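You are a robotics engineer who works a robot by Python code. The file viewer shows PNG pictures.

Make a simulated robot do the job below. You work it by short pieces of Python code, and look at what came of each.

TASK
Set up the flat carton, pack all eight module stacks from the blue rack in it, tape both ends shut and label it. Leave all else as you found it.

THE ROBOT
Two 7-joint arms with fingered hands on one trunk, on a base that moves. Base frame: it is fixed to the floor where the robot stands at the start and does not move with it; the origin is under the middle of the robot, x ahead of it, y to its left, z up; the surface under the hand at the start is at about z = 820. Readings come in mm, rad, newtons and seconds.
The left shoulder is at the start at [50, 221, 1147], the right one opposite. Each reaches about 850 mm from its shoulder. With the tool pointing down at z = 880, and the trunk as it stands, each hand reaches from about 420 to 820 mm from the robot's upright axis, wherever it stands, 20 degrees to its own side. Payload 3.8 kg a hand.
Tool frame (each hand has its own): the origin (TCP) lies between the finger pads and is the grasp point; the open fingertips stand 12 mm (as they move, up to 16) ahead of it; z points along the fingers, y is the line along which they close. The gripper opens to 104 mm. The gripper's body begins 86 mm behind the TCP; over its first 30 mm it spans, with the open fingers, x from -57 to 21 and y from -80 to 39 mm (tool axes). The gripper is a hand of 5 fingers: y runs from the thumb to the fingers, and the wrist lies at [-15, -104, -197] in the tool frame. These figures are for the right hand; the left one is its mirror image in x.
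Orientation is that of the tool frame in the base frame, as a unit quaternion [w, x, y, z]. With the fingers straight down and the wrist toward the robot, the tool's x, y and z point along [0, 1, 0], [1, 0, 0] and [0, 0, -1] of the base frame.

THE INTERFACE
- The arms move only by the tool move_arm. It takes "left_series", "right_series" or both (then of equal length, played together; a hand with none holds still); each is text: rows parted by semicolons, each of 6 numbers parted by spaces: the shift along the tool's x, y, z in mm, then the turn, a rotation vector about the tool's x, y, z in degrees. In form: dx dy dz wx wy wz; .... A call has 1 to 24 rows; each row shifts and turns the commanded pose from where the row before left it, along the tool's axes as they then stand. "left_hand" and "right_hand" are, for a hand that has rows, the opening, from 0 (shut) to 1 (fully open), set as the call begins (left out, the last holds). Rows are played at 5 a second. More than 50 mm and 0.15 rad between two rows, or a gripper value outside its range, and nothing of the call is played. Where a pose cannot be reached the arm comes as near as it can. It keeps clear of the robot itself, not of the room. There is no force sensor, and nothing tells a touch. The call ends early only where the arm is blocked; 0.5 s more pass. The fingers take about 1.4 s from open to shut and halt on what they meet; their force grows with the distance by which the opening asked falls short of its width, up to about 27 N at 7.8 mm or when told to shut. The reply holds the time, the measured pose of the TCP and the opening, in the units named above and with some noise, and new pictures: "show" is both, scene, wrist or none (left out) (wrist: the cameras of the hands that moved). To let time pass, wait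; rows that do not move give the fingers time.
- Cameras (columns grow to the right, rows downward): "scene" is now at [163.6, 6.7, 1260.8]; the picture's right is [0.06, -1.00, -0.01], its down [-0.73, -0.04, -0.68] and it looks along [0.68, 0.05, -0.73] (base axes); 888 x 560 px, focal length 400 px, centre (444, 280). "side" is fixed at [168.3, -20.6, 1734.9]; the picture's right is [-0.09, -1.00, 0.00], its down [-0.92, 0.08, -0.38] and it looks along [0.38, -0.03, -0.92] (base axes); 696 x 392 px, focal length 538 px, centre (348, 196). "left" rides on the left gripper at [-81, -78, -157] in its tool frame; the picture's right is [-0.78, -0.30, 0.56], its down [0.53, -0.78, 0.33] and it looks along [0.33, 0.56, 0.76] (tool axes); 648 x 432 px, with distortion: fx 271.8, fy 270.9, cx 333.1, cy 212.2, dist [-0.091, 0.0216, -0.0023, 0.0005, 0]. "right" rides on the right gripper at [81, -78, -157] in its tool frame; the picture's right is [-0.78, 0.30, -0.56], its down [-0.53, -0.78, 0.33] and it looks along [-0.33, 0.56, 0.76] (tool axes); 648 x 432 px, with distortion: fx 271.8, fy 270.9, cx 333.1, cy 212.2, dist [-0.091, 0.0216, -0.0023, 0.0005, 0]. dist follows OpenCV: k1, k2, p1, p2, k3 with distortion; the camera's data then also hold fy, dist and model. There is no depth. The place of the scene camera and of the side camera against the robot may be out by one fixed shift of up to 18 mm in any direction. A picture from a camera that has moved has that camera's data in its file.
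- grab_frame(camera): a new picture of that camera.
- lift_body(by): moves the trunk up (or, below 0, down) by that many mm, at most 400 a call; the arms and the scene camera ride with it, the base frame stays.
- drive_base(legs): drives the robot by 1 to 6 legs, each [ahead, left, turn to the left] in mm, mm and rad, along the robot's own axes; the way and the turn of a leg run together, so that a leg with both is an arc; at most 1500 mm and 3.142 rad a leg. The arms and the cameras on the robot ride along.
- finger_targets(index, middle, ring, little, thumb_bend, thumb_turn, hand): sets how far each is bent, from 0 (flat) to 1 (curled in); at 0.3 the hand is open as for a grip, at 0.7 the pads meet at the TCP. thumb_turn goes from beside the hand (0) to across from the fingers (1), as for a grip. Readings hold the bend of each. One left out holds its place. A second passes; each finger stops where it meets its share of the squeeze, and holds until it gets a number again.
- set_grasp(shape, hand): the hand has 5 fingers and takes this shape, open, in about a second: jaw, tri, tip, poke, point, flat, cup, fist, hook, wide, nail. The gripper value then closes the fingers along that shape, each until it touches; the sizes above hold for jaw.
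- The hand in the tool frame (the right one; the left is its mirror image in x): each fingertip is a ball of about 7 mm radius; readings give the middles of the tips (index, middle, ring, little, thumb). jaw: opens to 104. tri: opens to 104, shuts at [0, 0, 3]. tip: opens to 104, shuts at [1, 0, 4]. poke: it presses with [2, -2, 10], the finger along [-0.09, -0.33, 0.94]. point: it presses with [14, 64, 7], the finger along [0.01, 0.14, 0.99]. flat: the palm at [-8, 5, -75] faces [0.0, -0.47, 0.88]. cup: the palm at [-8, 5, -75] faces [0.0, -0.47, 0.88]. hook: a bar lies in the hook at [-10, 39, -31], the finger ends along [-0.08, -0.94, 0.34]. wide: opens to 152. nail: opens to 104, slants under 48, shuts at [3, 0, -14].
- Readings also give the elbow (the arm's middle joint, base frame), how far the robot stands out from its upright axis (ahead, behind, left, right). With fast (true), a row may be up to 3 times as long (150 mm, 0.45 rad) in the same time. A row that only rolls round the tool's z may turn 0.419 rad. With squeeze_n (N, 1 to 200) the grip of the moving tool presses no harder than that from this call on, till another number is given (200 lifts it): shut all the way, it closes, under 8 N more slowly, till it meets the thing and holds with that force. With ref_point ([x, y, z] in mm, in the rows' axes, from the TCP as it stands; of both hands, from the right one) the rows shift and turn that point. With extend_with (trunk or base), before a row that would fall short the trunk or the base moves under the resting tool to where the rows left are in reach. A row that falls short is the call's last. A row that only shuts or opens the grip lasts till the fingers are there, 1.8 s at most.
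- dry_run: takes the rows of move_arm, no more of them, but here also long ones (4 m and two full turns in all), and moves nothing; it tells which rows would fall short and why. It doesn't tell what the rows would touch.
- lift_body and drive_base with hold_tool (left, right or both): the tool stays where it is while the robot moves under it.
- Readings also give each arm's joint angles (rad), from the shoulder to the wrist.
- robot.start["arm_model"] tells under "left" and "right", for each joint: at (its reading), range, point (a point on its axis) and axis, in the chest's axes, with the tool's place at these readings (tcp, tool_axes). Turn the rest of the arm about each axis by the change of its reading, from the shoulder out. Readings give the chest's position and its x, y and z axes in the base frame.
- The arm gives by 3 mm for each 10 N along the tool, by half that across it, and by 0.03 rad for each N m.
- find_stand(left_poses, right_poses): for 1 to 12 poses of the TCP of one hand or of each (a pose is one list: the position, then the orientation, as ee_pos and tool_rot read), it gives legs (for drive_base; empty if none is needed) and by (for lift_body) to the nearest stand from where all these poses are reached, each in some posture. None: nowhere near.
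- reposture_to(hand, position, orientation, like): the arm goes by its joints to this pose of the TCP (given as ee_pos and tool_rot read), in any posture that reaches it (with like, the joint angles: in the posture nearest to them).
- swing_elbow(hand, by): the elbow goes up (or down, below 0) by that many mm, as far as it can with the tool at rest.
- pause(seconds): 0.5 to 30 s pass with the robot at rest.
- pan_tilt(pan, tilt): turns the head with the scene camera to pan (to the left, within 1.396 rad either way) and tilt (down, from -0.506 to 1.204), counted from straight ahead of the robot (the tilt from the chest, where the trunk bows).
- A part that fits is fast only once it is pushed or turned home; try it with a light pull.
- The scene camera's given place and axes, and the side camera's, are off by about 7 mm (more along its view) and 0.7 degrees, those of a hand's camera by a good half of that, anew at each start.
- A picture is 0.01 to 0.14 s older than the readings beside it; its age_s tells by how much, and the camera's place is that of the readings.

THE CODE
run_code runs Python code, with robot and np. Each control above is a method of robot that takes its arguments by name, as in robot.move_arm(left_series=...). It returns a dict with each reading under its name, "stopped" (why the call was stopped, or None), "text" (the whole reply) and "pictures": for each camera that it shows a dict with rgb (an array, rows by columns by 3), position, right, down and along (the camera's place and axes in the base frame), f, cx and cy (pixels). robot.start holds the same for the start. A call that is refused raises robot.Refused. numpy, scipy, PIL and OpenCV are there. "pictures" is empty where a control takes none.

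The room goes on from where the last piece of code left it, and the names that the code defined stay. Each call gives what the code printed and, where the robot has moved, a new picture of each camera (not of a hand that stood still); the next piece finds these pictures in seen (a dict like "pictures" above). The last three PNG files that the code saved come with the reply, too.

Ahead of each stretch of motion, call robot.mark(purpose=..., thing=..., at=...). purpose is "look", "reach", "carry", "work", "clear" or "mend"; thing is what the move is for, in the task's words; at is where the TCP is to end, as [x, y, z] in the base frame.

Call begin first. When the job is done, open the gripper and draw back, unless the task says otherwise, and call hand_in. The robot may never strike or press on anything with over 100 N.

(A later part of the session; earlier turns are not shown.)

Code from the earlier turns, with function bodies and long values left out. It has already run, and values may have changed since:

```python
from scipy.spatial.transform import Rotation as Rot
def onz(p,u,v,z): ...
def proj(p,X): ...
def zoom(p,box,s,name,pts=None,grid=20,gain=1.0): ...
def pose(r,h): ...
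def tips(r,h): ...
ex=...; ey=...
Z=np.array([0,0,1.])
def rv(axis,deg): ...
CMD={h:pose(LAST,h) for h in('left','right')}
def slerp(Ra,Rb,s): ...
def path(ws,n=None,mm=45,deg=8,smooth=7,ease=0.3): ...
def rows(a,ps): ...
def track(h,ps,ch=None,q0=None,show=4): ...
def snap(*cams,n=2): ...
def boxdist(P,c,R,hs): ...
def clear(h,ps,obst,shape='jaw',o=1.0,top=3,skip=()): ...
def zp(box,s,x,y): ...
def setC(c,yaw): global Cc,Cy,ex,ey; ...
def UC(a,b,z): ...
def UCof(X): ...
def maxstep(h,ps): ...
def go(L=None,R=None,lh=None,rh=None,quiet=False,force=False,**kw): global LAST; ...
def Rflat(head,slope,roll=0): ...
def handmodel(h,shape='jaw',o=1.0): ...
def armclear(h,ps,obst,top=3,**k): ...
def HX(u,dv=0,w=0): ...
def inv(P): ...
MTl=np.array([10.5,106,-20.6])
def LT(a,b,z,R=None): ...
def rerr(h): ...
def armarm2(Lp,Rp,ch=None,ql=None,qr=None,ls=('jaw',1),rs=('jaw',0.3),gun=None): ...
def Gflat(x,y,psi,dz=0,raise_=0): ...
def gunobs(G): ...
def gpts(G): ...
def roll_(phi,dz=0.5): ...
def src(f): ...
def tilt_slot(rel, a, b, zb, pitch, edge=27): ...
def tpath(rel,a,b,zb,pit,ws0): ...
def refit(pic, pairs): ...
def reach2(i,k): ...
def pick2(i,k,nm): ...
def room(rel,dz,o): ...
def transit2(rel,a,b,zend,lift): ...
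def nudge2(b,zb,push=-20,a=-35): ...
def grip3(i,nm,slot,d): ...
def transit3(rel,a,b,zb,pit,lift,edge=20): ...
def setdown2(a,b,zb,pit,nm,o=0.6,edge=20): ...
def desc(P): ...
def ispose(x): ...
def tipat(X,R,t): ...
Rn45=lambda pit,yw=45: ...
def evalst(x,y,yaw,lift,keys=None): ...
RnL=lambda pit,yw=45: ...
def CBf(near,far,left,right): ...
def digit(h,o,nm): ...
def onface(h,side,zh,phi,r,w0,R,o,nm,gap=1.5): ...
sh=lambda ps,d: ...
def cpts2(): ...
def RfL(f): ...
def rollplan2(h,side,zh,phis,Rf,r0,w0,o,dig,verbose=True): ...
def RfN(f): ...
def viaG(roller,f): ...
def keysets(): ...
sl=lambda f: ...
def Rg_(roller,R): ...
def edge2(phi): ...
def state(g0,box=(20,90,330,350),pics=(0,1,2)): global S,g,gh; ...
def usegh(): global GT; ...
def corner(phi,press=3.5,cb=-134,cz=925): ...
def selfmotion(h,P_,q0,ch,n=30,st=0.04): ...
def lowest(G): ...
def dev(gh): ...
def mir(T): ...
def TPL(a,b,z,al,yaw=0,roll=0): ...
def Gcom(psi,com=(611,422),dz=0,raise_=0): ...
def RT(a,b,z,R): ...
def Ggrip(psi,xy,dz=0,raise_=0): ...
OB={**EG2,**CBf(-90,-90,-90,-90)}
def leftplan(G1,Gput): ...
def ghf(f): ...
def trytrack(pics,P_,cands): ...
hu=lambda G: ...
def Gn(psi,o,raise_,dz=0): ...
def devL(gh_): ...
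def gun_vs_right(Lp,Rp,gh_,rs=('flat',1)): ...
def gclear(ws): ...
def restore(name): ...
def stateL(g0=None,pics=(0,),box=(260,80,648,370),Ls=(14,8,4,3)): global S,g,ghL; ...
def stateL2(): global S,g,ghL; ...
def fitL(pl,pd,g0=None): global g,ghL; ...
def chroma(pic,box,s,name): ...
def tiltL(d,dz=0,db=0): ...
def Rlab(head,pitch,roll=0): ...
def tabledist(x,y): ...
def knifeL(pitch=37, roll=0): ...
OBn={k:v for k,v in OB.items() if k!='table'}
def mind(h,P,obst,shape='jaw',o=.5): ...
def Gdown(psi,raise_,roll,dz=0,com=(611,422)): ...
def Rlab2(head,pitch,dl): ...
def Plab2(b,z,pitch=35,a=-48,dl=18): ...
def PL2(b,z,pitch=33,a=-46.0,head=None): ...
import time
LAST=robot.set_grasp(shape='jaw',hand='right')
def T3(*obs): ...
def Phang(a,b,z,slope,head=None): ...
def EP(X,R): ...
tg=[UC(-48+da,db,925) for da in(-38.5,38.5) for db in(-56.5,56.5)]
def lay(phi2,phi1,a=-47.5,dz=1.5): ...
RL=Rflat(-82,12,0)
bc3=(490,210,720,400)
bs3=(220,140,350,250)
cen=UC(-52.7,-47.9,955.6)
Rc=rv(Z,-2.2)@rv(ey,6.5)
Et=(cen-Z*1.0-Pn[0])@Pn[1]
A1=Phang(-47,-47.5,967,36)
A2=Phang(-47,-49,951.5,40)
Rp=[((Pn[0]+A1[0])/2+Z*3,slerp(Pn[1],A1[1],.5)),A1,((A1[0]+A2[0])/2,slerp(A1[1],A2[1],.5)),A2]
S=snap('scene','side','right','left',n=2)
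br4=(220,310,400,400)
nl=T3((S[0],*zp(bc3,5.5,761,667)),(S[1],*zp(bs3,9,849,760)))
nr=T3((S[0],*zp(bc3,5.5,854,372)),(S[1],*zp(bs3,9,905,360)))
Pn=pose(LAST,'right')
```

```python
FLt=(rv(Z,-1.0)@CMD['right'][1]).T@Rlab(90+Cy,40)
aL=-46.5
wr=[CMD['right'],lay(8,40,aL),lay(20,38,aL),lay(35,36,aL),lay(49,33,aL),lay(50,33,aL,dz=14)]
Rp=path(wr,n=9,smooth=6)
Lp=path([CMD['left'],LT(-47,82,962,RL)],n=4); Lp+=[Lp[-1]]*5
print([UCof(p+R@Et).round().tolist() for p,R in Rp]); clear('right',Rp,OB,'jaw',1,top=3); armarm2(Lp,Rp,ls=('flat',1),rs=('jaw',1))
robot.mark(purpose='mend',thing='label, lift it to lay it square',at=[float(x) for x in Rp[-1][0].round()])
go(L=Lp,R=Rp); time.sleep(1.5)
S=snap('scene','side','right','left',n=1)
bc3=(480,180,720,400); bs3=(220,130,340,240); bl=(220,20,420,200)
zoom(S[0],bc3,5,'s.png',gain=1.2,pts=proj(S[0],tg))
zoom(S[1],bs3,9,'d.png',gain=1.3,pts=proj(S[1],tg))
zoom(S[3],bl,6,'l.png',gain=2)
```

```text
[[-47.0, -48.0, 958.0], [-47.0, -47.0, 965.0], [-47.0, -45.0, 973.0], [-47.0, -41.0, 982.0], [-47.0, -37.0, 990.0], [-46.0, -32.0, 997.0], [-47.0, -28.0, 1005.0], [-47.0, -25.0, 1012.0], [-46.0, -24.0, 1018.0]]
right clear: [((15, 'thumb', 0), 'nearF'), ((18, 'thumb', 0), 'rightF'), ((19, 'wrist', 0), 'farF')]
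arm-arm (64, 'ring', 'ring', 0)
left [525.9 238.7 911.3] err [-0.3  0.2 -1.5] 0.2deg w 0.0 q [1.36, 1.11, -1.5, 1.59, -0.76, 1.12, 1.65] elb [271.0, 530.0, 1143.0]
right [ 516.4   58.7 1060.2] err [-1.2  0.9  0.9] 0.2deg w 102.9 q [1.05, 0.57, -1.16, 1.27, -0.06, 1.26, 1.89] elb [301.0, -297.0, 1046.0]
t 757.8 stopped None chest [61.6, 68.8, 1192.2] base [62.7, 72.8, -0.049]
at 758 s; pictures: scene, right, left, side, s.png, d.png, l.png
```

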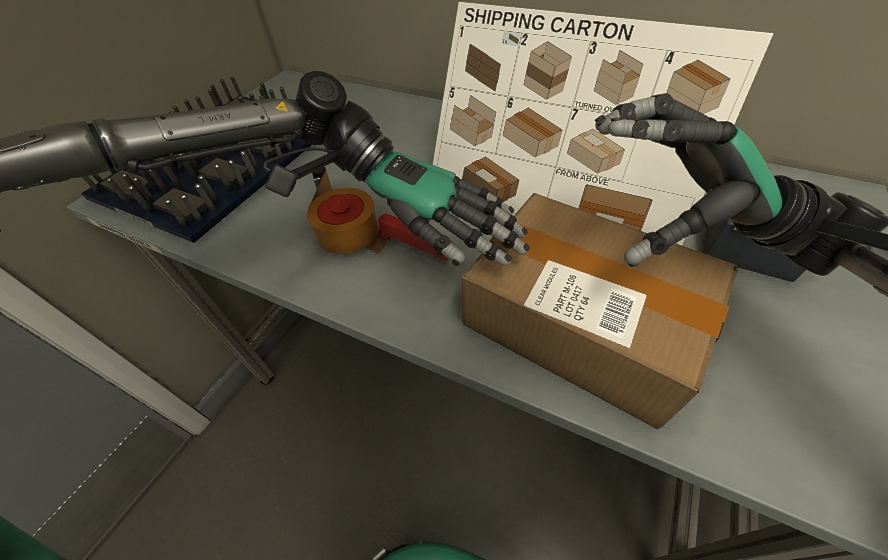

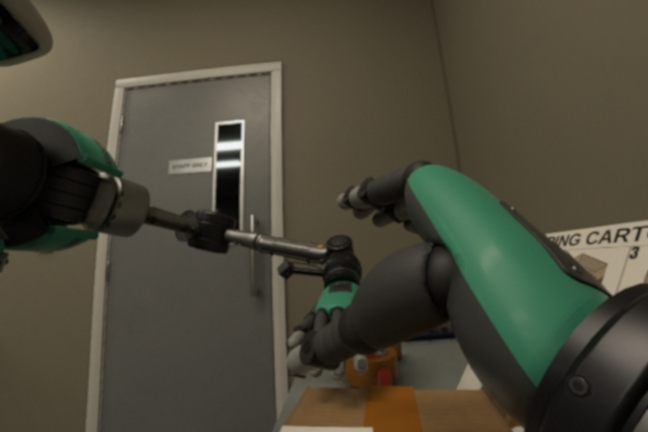

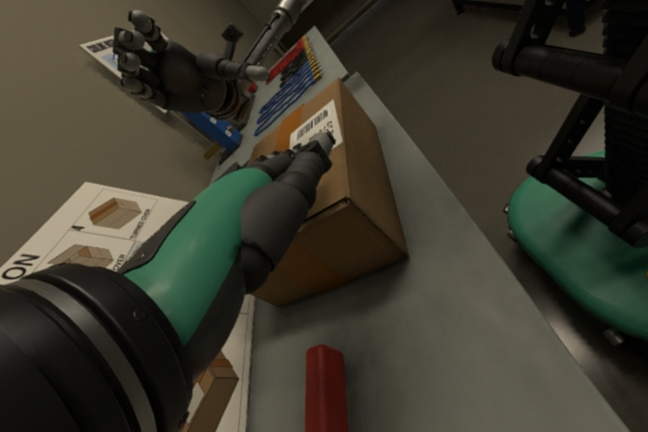

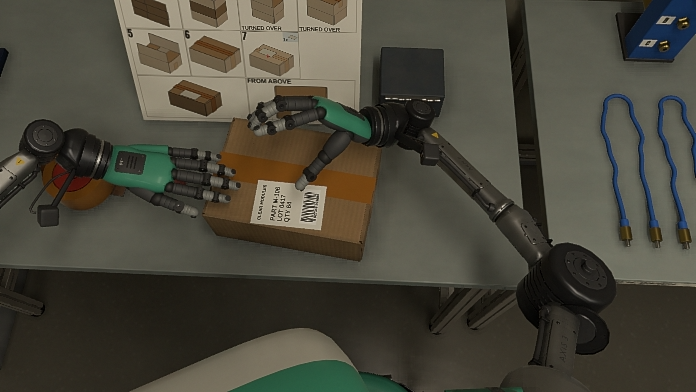

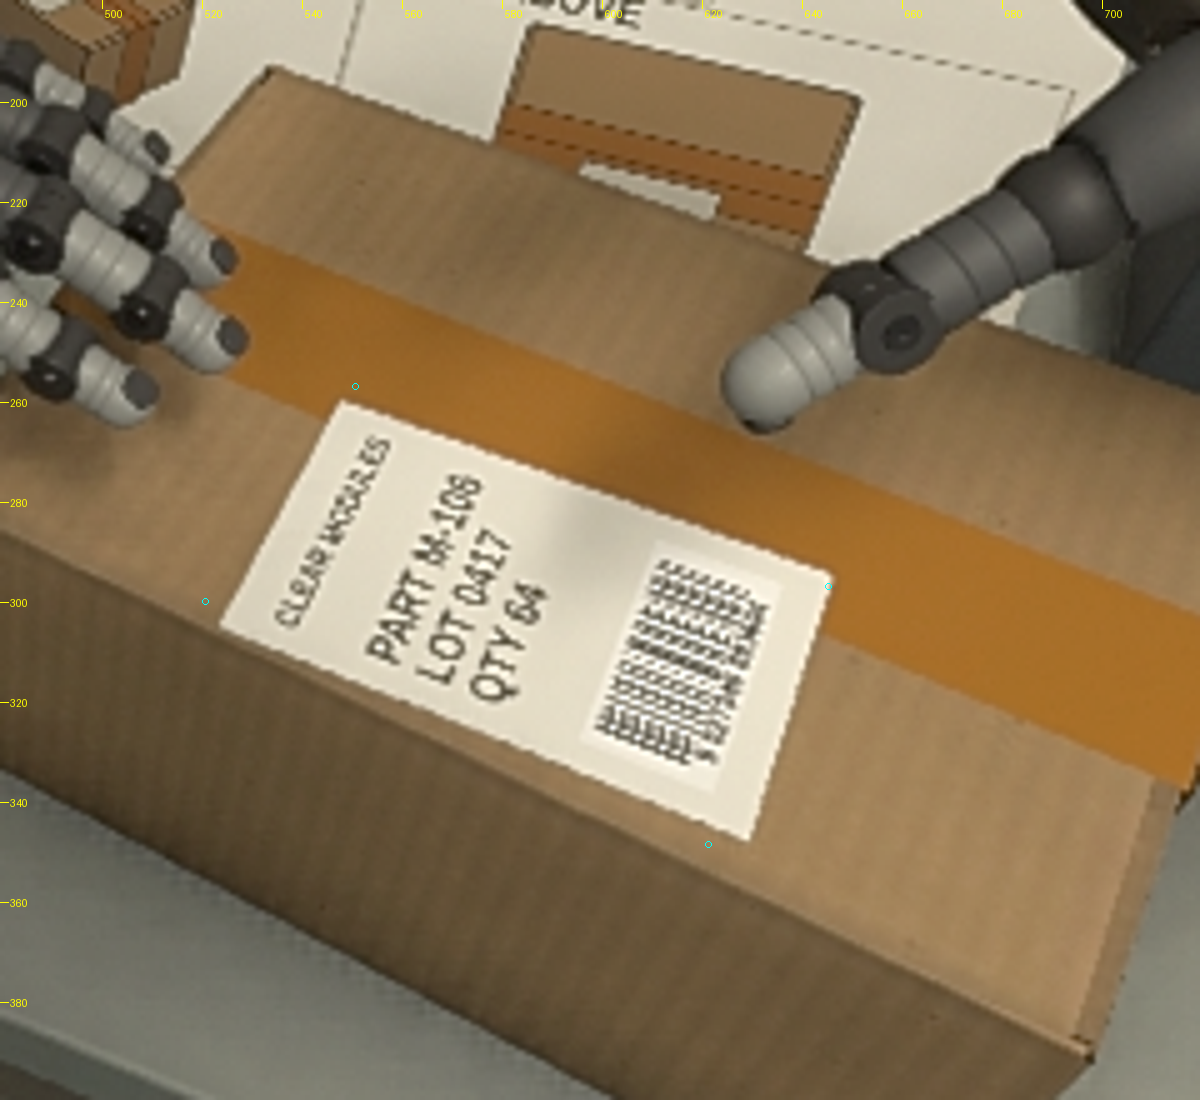

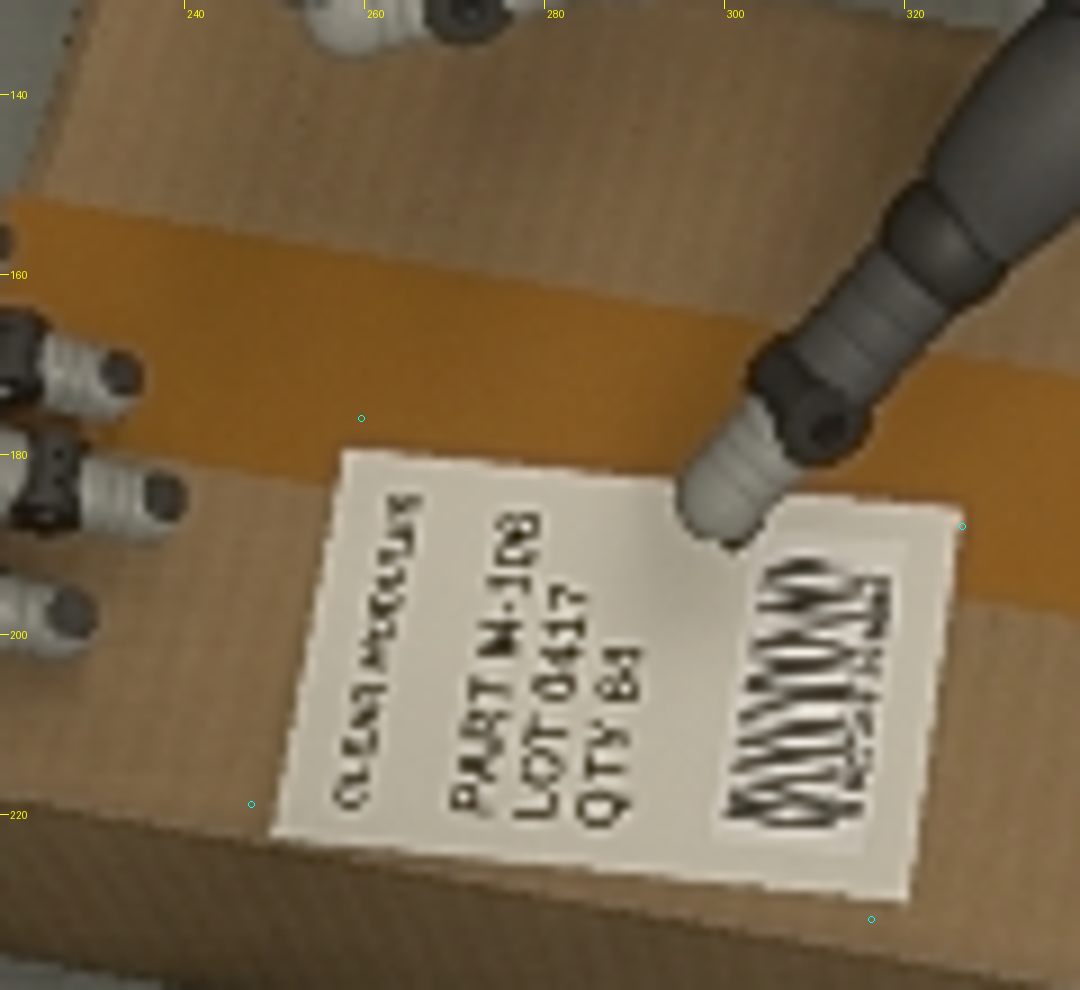

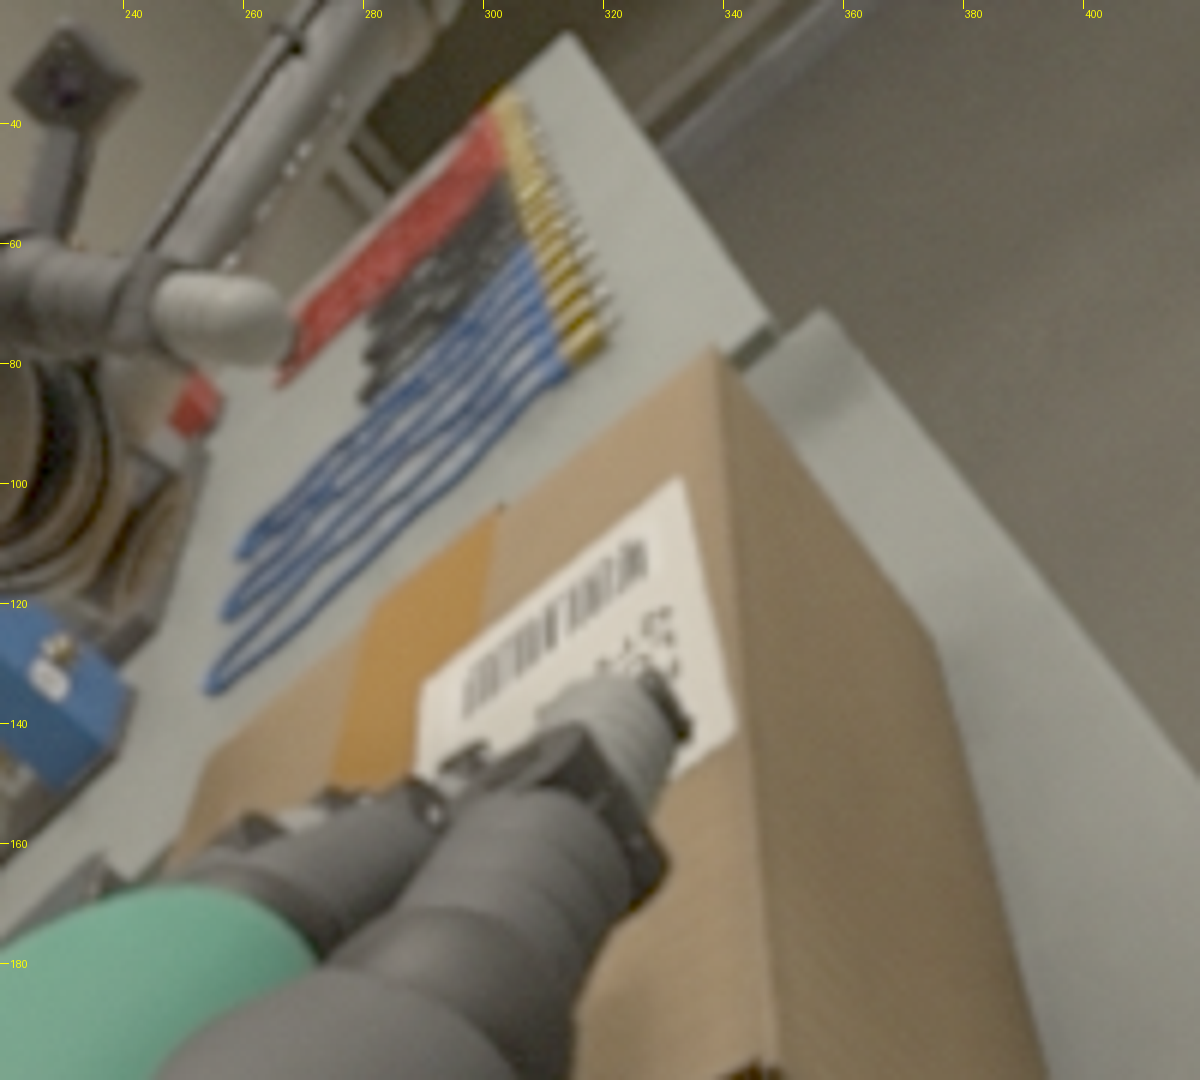

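```python
Lc=np.array([UCof(onz(S[0],*zp(bc3,5,*a),925)) for a in[(219,627),(341,400),(834,574),(749,840)]]); print(Lc.round(1),Lc.mean(0).round(1))
RW=Rflat(-84,8,0)
for head in(60,75,90):
    RH=Rflat(head,7,0); H=RT(55,-55,923.5,RH); R0=CMD['right']
    Rp=path([R0,((R0[0]+H[0])/2+Z*25,slerp(R0[1],RH,.6)),(H[0]+Z*25,RH)],smooth=12)+[(H[0]+Z*12,RH),(H[0]+Z*5,RH),H]
    print(head,len(Rp),track('right',Rp,show=0)); clear('right',Rp[:-3],OB,'flat',1,top=2); armarm2([LT(-47,-58,926,RW)],[H],ls=('flat',1),rs=('flat',1)); armarm2([CMD['left']],Rp,ls=('flat',1),rs=('flat',1))
    print(robot.dry_run(right_series=rows(CMD['right'],Rp))['text'].split('\n')[0])
```

```text
[[-91.3  50.7 925. ]
 [-15.3  57.5 925. ]
 [ -5.4 -56.4 925. ]
 [-81.2 -62.9 925. ]] [-48.3  -2.8 925. ]
60 15 (array([ 1.9,  1.1, -2.4,  2.1, -0.3, -0.2,  1.8]), np.float64(0.07377446535232737), np.float64(0.040000000000000036))
right clear: [((15, 'mid', 11), 'farF'), ((18, 'mid', 11), 'rightF')]
arm-arm (18, 'ring', 'thumb', 0)
arm-arm (122, 'mid', 'idx', 8)
every row is in reach
75 14 (array([ 1.2,  1.2, -1.6,  1.9, -1. ,  0.4,  2.1]), np.float64(0.006579443499017716), np.float64(0.5941464481751411))
right clear: [((15, 'mid', 10), 'farF'), ((18, 'lit', 10), 'farW')]
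arm-arm (37, 'ring', 'thumb', 0)
arm-arm (126, 'mid', 'idx', 7)
every row is in reach
90 13 (array([ 1.2,  1. , -1.4,  1.6, -0.8,  0.8,  1.8]), np.float64(0.0011334838406846768), np.float64(0.7766264515744077))
right clear: [((15, 'mid', 9), 'farF'), ((18, 'mid', 9), 'rightF')]
arm-arm (47, 'lit', 'idx', 0)
arm-arm (128, 'ring', 'mid', 6)
every row is in reach
at 758 s; pictures: scene, side
```

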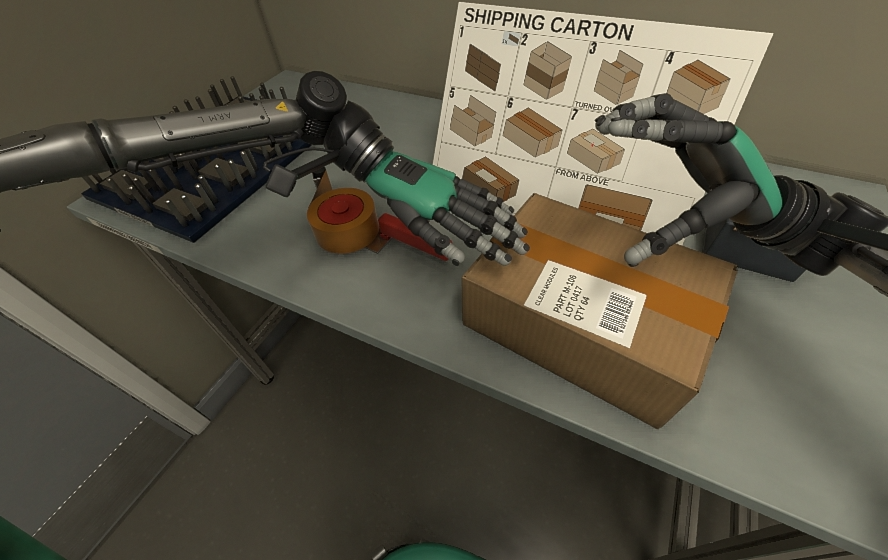

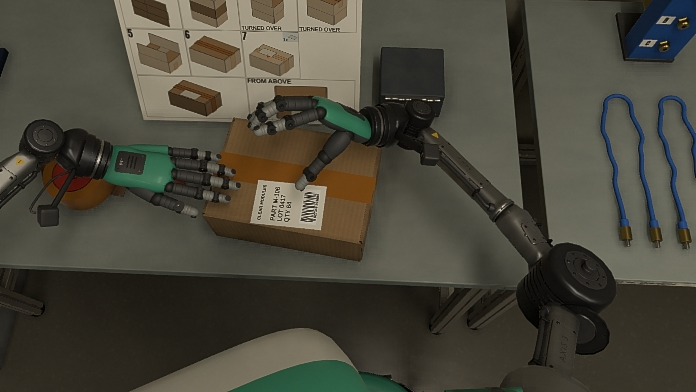

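```python
RH=Rflat(86,7,0); H=RT(48,-45,923.5,RH); R0=CMD['right']
robot.mark(purpose='reach',thing='carton, to hold it for the label',at=[float(x) for x in H[0].round()])
LAST=robot.set_grasp(shape='flat',hand='right')
Rp=path([R0,((R0[0]+H[0])/2+Z*25,slerp(R0[1],RH,.6)),(H[0]+Z*25,RH)],smooth=12)+[(H[0]+Z*12,RH),(H[0]+Z*5,RH),H]
Lp=path([CMD['left'],LT(-48,55,952,slerp(RL,RW,.6)),LT(-48,45,941,RW)],n=5)+[LT(-48,44,934,RW),LT(-48,44,929,RW),LT(-48,44,925.5,RW)]
Lp=[CMD['left']]*(len(Rp)-len(Lp))+Lp
armarm2(Lp,Rp,ls=('flat',1),rs=('flat',1)); armclear('right',Rp,OB)
go(L=Lp,R=Rp); print(LAST['right_bend'],[UCof(t).round(1).tolist() for t in tips(LAST,'right')],[UCof(t).round(1).tolist() for t in tips(LAST,'left')])
robot.mark(purpose='work',thing='label, rub it on',at=[float(x) for x in LT(-40,-58,925.5,RW)[0].round()])
Lp=[LT(-48+(44-b)*0.085,b,925.5,RW) for b in(39,30,19,7,-5,-17,-29,-41,-51,-57)]
go(L=Lp); print([UCof(t).round(1).tolist() for t in tips(LAST,'left')])
S=snap('scene','side',n=2)
zoom(S[0],bc3,5,'s.png',gain=1.2,pts=proj(S[0],[UC(*x) for x in Lc]))
```

```text
arm-arm (105, 'ring', 'idx', 8)
right arm clear: [((59, 9, 0), 'farW'), ((61, 9, 0), 'rightW'), ((62, 9, 0), 'farF')]
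left [516.9 196.6 872.3] err [-0.8 -1.8  2.6] 1.1deg w 0.0 q [1.25, 1.02, -1.49, 1.54, -0.7, 1.06, 1.53] elb [287.0, 512.0, 1117.0]
right [540.  -89.1 871.4] err [ 0.2 -0.3  5.3] 1.0deg w 0.3 q [1.15, 1.08, -1.43, 1.7, -0.82, 0.63, 1.84] elb [218.0, -406.0, 1111.0]
t 761.8 stopped None chest [58.6, 68.8, 1192.3] base [62.7, 72.8, -0.049]
[0.0, 0.0, 0.0, 0.0, 0.7, 0.0] [[25.4, -55.5, 930.4], [48.1, -45.0, 930.9], [69.2, -56.4, 932.0], [90.2, -82.7, 933.2], [-6.2, -98.9, 935.7]] [[-72.5, 50.8, 930.6], [-47.9, 41.5, 930.7], [-27.6, 54.3, 930.9], [-8.1, 80.4, 932.9], [-105.5, 93.8, 936.6]]
left [500.7  99.6 872.9] err [2.2 0.7 3.2] 1.7deg w 0.0 q [1.28, 0.87, -1.56, 1.64, -0.78, 0.85, 1.7] elb [314.0, 484.0, 1108.0]
right [540.5 -88.3 870.8] err [0.7 0.5 4.7] 1.1deg w 0.3 q [1.15, 1.08, -1.42, 1.7, -0.82, 0.64, 1.84] elb [218.0, -406.0, 1111.0]
t 764.3 stopped None chest [59.5, 70.3, 1191.7] base [62.7, 72.9, -0.049]
[[-61.2, -45.6, 930.8], [-37.4, -55.2, 929.2], [-16.1, -42.1, 930.3], [2.8, -16.4, 934.1], [-94.7, -3.6, 937.4]]
at 764 s; pictures: scene, right, left, side, s.png
```

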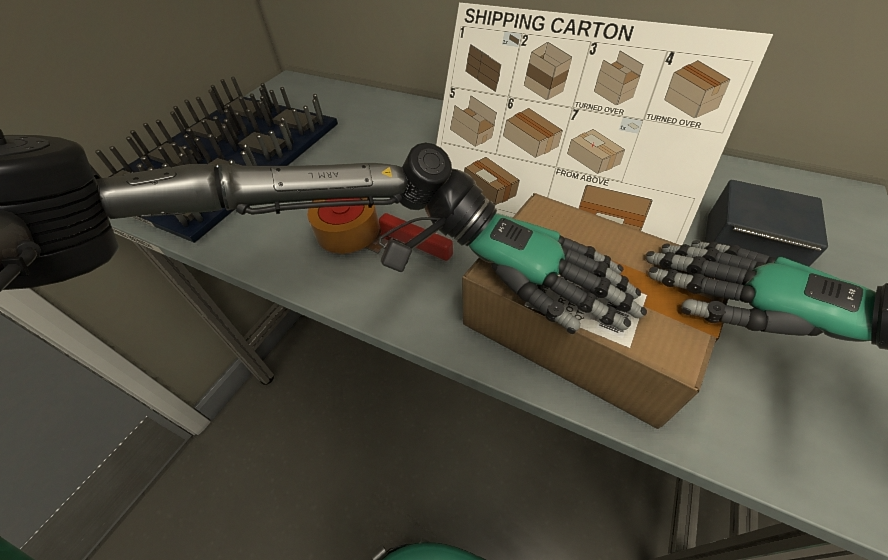

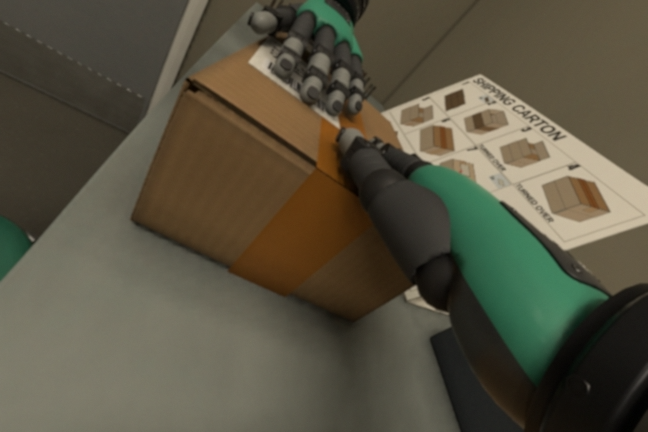

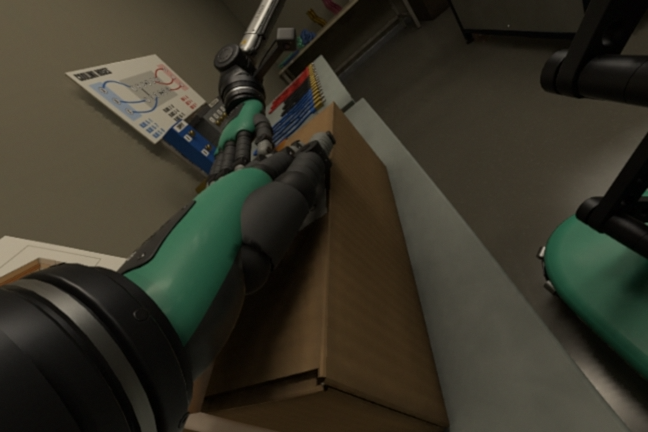

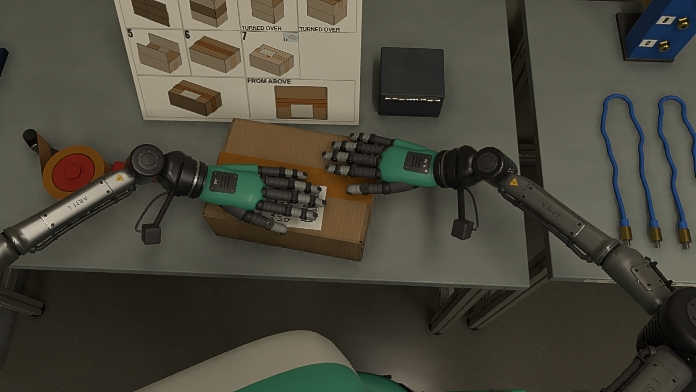

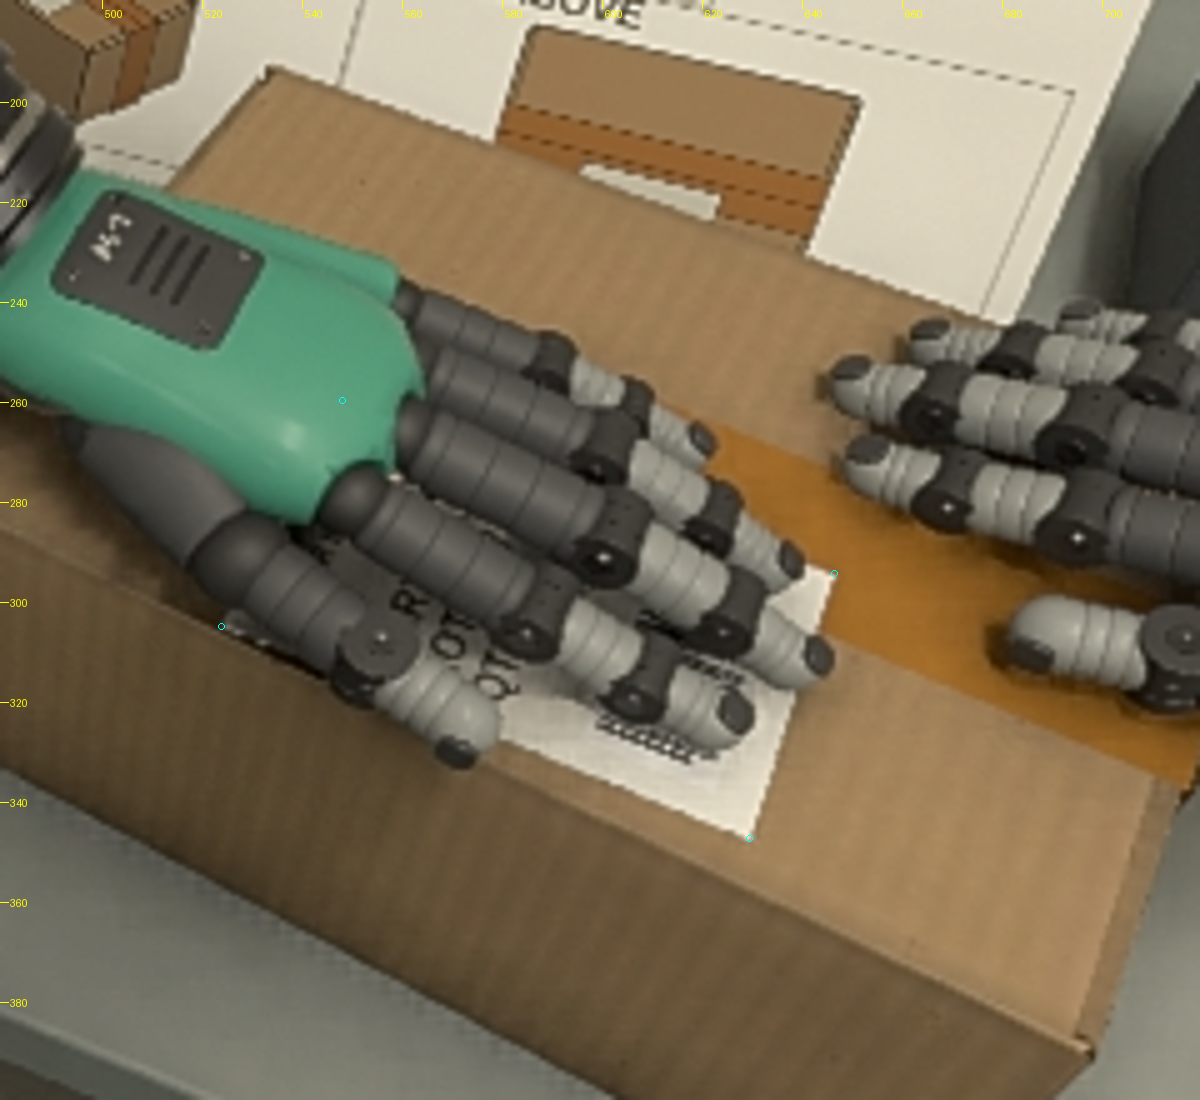

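```python
gn=Gflat(700.5,536,-111.3)
Sm,Nm=handmodel('left','flat',1)
def gap(P,G,keys=('gunH',)):
    Pw=P[0]+Sm[:,:3]@P[1].T; ob=gunobs(G)['gunH']
    hb=('box',G[0]+G[1]@HX(234),np.column_stack([hu(G),np.cross(Z,hu(G)),Z]),np.array([66,10,17.]))
    dd=boxdist(Pw,*hb[1:])-Sm[:,3]; j=dd.argmin(); return dd[j],Nm[j],Pw[j]
Xp=gn[0]+gn[1]@HX(272); nv=np.cross(Z,hu(gn)); print(Xp,nv)
Lend=LT(-60,56,945,RW)
for hb_ in(-85,-65,-50):
  for sl_,rl in[(50,0),(50,-20),(62,0),(62,-20)]:
    R=Rflat(hb_-Cy,sl_,rl)
    def PP(d): X=Xp+nv*d; X[2]=842; return (X-R@MTl,R)
    d=next(d for d in np.arange(-70,0,1.) if gap(PP(d),gn)[0]<0); gp=gap(PP(d),gn)
    tz=[round((PP(d)[0]+R@np.array(t))[2]) for t in LAST['left_fingertips']]
    ps=path([Lend,(PP(d-15)[0]+Z*90,R)],n=8)+[PP(d-15),PP(d+55)]
    q,w,m=track('left',ps,show=0)
    print(hb_,sl_,rl,'touch',d,gp[1],gp[2].round(),tz,q.round(1),round(m,2),round(np.degrees(Rot.from_matrix(R@RW.T).magnitude())),mind('left',PP(d-15),OBn,'flat',1),mind('left',PP(d+55),{**OBn,'roll':gunobs(gn)['gunR']},'flat',1),robot.dry_run(left_series=rows(CMD['left'],[Lend]+ps))['text'].split('\n')[0][:60])
```

```text
[606.9 280.9 850. ] [ 1.  -0.2  0. ]
-85 50 0 touch -51.0 lit [600. 320. 867.] [849, 840, 848, 867, 886] [ 1.5  1.  -1.6  1.4 -1.4  1.2  2. ] 0.61 44 (78, 'leftW') (48, 'roll') every row is in reach
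-85 50 -20 touch -46.0 lit [601. 332. 867.] [854, 840, 843, 857, 897] [ 1.5  0.9 -1.7  1.2 -1.3  1.4  2.2] 0.5 51 (73, 'leftW') (36, 'roll') every row is in reach
-85 62 0 touch -51.0 lit [600. 315. 871.] [851, 840, 849, 871, 892] [ 1.6  0.9 -1.7  1.4 -1.5  1.4  2.2] 0.47 56 (74, 'leftW') (67, 'roll') every row is in reach
-85 62 -20 touch -45.0 lit [602. 326. 864.] [854, 840, 846, 864, 900] [ 1.6  0.9 -1.7  1.3 -1.4  1.4  2.4] 0.39 62 (69, 'leftW') (56, 'roll') every row is in reach
-65 50 0 touch -37.0 lit [601. 330. 867.] [849, 840, 848, 867, 886] [ 1.5  1.1 -1.6  1.5 -1.5  1.1  2.5] 0.45 54 (70, 'leftW') (48, 'roll') every row is in reach
-65 50 -20 touch -28.0 lit [603. 338. 867.] [854, 840, 843, 857, 897] [ 1.5  1.  -1.7  1.4 -1.3  1.2  2.7] 0.22 63 (65, 'leftW') (36, 'roll') every row is in reach
-65 62 0 touch -39.0 lit [602. 325. 871.] [851, 840, 849, 871, 892] [ 1.6  1.  -1.7  1.5 -1.6  1.3  2.6] 0.32 64 (66, 'leftW') (61, 'roll') every row is in reach
-65 62 -20 touch -29.0 lit [603. 333. 864.] [854, 840, 846, 864, 900] [ 1.6  0.9 -1.7  1.4 -1.4  1.4  2.8] 0.08 72 (54, 'leftW') (51, 'roll') every row is in reach
-50 50 0 touch -25.0 ring [596. 306. 849.] [849, 840, 848, 867, 886] [ 1.5  1.1 -1.7  1.6 -1.6  1.1  2.8] 0.1 64 (58, 'leftW') (49, 'roll') every row is in reach
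-50 50 -20 touch -19.0 ring [597. 308. 844.] [854, 840, 843, 857, 897] [ 2.   0.9 -2.4  1.5 -1.   0.9  2.9] 0.04 74 (50, 'leftW') (37, 'roll') every row is in reach
-50 62 0 touch -27.0 lit [603. 330. 871.] [851, 840, 849, 871, 892] [ 2.   0.8 -2.4  1.5 -1.2  1.   2.8] 0.04 72 (51, 'leftW') (54, 'leftW') every row is in reach
-50 62 -20 touch -22.0 ring [596. 310. 864.] [854, 840, 846, 864, 900] [ 2.1  0.7 -2.5  1.4 -0.9  1.   3. ] 0.04 82 (44, 'leftW') (47, 'roll') left hand would fall short: row 9, 10 (row 9: joint 3, 7 at
at 764 s; pictures: scene, side
```

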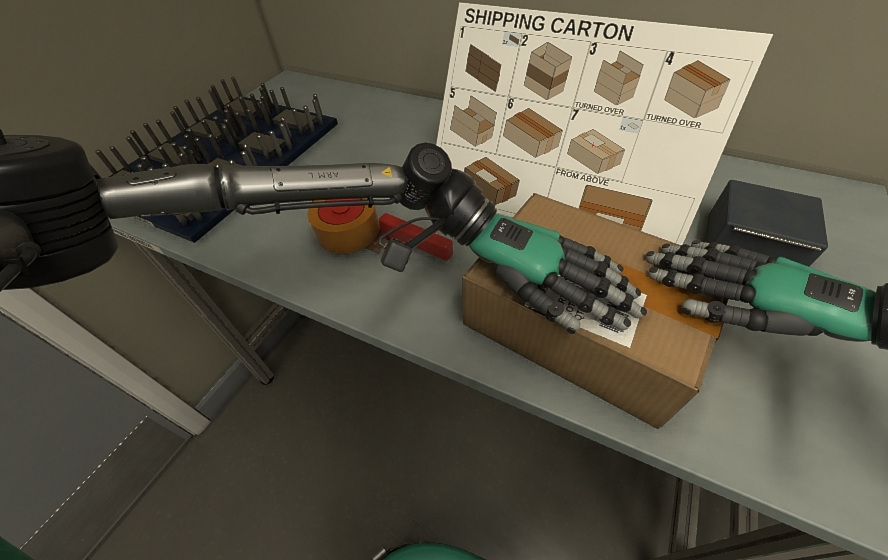

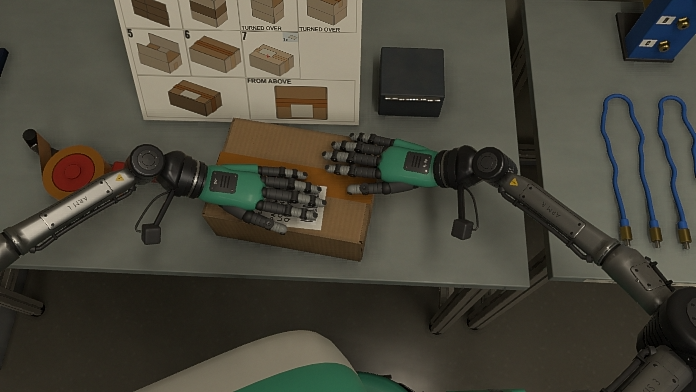

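```python
Rn=Rflat(-68-Cy,55,20)
Xp=gn[0]+gn[1]@HX(290)
def PP(d,z=843): X=Xp+nv*d; X[2]=z; return (X-Rn@MTl,Rn)
d0=next(d for d in np.arange(-70,0,1.) if gap(PP(d),gn)[0]<0); print(d0,gap(PP(d0),gn),[(PP(d0)[0]+Rn@np.array(t)).round().tolist() for t in LAST['left_fingertips']])
Lb=[LT(-46,-59,925.5,RW),LT(-51,-57,925.5,RW)]+[LT(-51.5-(b+57)*0.07,b,925.5,RW) for b in(-49,-37,-24,-11,2,15,28,39,47)]
L1=LT(-59,58,950,RW)
Lp=path([Lb[-1],L1,LT(-70,130,985,slerp(RW,Rn,.45)),(PP(d0-22)[0]+Z*100,Rn),PP(d0-16)],smooth=12); print(len(Lp))
OBg={**{k:v for k,v in OB.items() if k in('table','table2','sign','disp','rack')},'carton':('box',UC(0,0,872.5),np.column_stack([ex,ey,Z]),np.array([92,131,52.5])),**gunobs(gn)}
clear('left',Lp[1:],OBg,'flat',1,top=4); armclear('left',Lp,OBg); print(track('left',Lb+Lp+[PP(d0+50)],show=0))
clear('left',[PP(d0+50)],{k:v for k,v in OBg.items() if not k.startswith('gun')},'flat',1,top=3)
R0=CMD['right']; Rrest=(np.array([470,-190,1010.]),Rflat(55,15,0))
Rp=path([R0,(R0[0]+Z*45,R0[1]),Rrest],n=len(Lp),smooth=14); print(track('right',Rp,show=0)); clear('right',Rp[2:],OBg,'flat',1,top=2); clear('right',[Rrest],OBg,'jaw',1,top=2); armclear('right',Rp,OBg)
print(robot.dry_run(left_series=rows(CMD['left'],Lb[-1:]+Lp),right_series=rows(CMD['right'],[R0]+Rp))['text'].split('\n')[0])
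```

```text
-34.0 (np.float64(-0.6062970351689572), 'ring', array([589.6, 279.1, 854.8])) [[545.0, 277.0, 847.0], [570.0, 272.0, 841.0], [590.0, 280.0, 854.0], [606.0, 294.0, 878.0], [507.0, 297.0, 879.0]]
11
left clear: [((0, 'ring', 9), 'gunH'), ((15, 'mid', 9), 'table'), ((28, 'mid', 0), 'carton'), ((72, 'lit', 9), 'gunN')]
left arm clear: [((123, 9, 0), 'gunR'), ((127, 9, 0), 'gunN'), ((142, 9, 0), 'gunH')]
(array([ 1.5,  1.1, -1.6,  1.6, -1.7,  1.2,  2.3]), np.float64(0.0035846756185751445), np.float64(0.55029453185234))
left clear: [((15, 'mid', 0), 'table'), ((79, 'idx', 0), 'carton'), ((88, 'lit', 0), 'sign')]
(array([ 1.5,  1.7, -1.4,  2.3, -1.4,  0.7,  2.9]), np.float64(0.015691821280682326), np.float64(0.05363078095676732))
right clear: [((38, 'mid', 0), 'carton'), ((120, 'lit', 0), 'disp')]
right clear: [((111, 'idx', 0), 'carton'), ((167, 'thumb', 0), 'table')]
right arm clear: [((152, 9, 0), 'carton'), ((158, 9, 0), 'table'), ((178, 9, 0), 'disp')]
every row is in reach
at 764 s; pictures: scene, side
```

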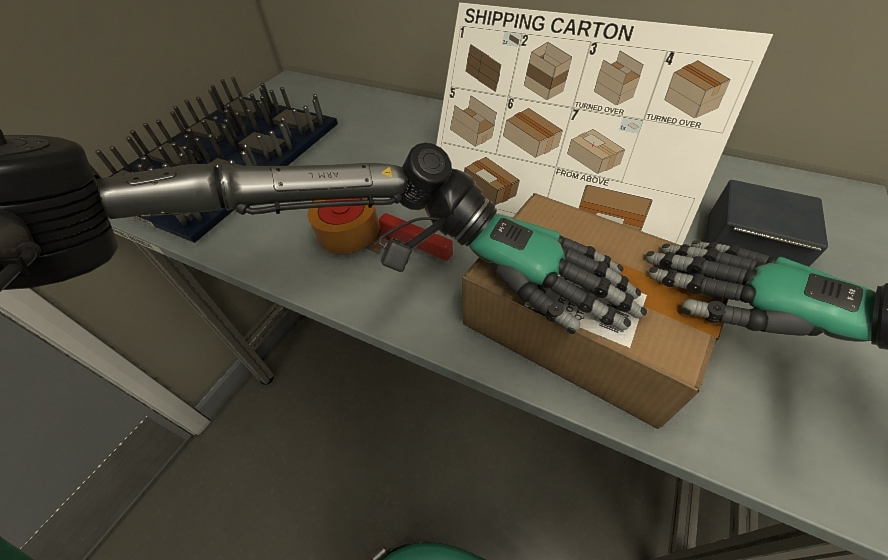

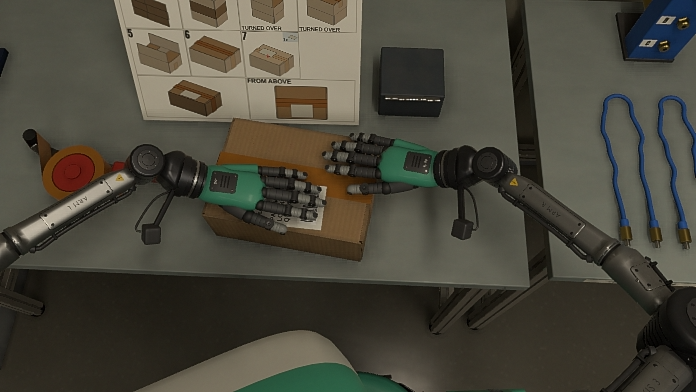

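```python
Rrest=(np.array([500,-220,990.]),Rflat(75,8,0))
Rp=path([R0,(R0[0]+Z*45,R0[1]),Rrest],n=len(Lp),smooth=14); print(track('right',Rp,show=0),[round(gap(P,gn)[0]) for P in Lp[-4:]])
go(L=Lb); print([UCof(t).round(1).tolist() for t in tips(LAST,'left')])
robot.mark(purpose='reach',thing='tape gun, to turn it back as it lay',at=[float(x) for x in Lp[-1][0].round()])
go(L=Lp,R=Rp)
S=snap('scene','side','left','right',n=3)
zoom(S[0],bc3,5,'s.png',gain=1.2,pts=proj(S[0],[UC(*x) for x in Lc]))
zoom(S[2],(200,100,648,432),2.8,'l.png',pts=proj(S[2],gpts(gn)),gain=1.6)
```

```text
(array([ 1.3,  1.5, -1.3,  1.9, -0.8,  0.8,  2. ]), np.float64(0.001959104199738827), np.float64(0.6000424146732335)) [81, 49, 22, 9]
left [509.7 200.5 874.8] err [ 1.6 -3.7  5.1] 1.0deg w 0.0 q [1.25, 1.05, -1.5, 1.58, -0.7, 1.05, 1.53] elb [278.0, 519.0, 1122.0]
right [539.1 -89.  872.4] err [-0.7 -0.2  6.3] 1.0deg w 0.3 q [1.15, 1.08, -1.43, 1.7, -0.82, 0.63, 1.85] elb [218.0, -406.0, 1111.0]
t 767.0 stopped None chest [59.5, 68.6, 1193.2] base [62.7, 72.8, -0.049]
[[-80.6, 53.3, 931.8], [-56.9, 43.5, 930.0], [-36.1, 56.2, 932.0], [-16.3, 81.8, 935.3], [-113.7, 95.6, 939.0]]
left [530.7 375.3 868.9] err [ 2.9 -1.  -4. ] 0.2deg w 0.0 q [1.5, 1.26, -1.66, 1.9, -1.74, 1.11, 2.36] elb [235.0, 556.0, 1167.0]
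right [ 499.3 -220.2  992. ] err [-0.7 -0.2  2. ] 0.3deg w 0.3 q [1.29, 1.55, -1.32, 1.92, -0.75, 0.8, 2.01] elb [113.0, -445.0, 1184.0]
t 769.7 stopped None chest [59.7, 69.0, 1192.1] base [62.7, 72.8, -0.049]
at 770 s; pictures: scene, right, left, side, s.png, l.png
```

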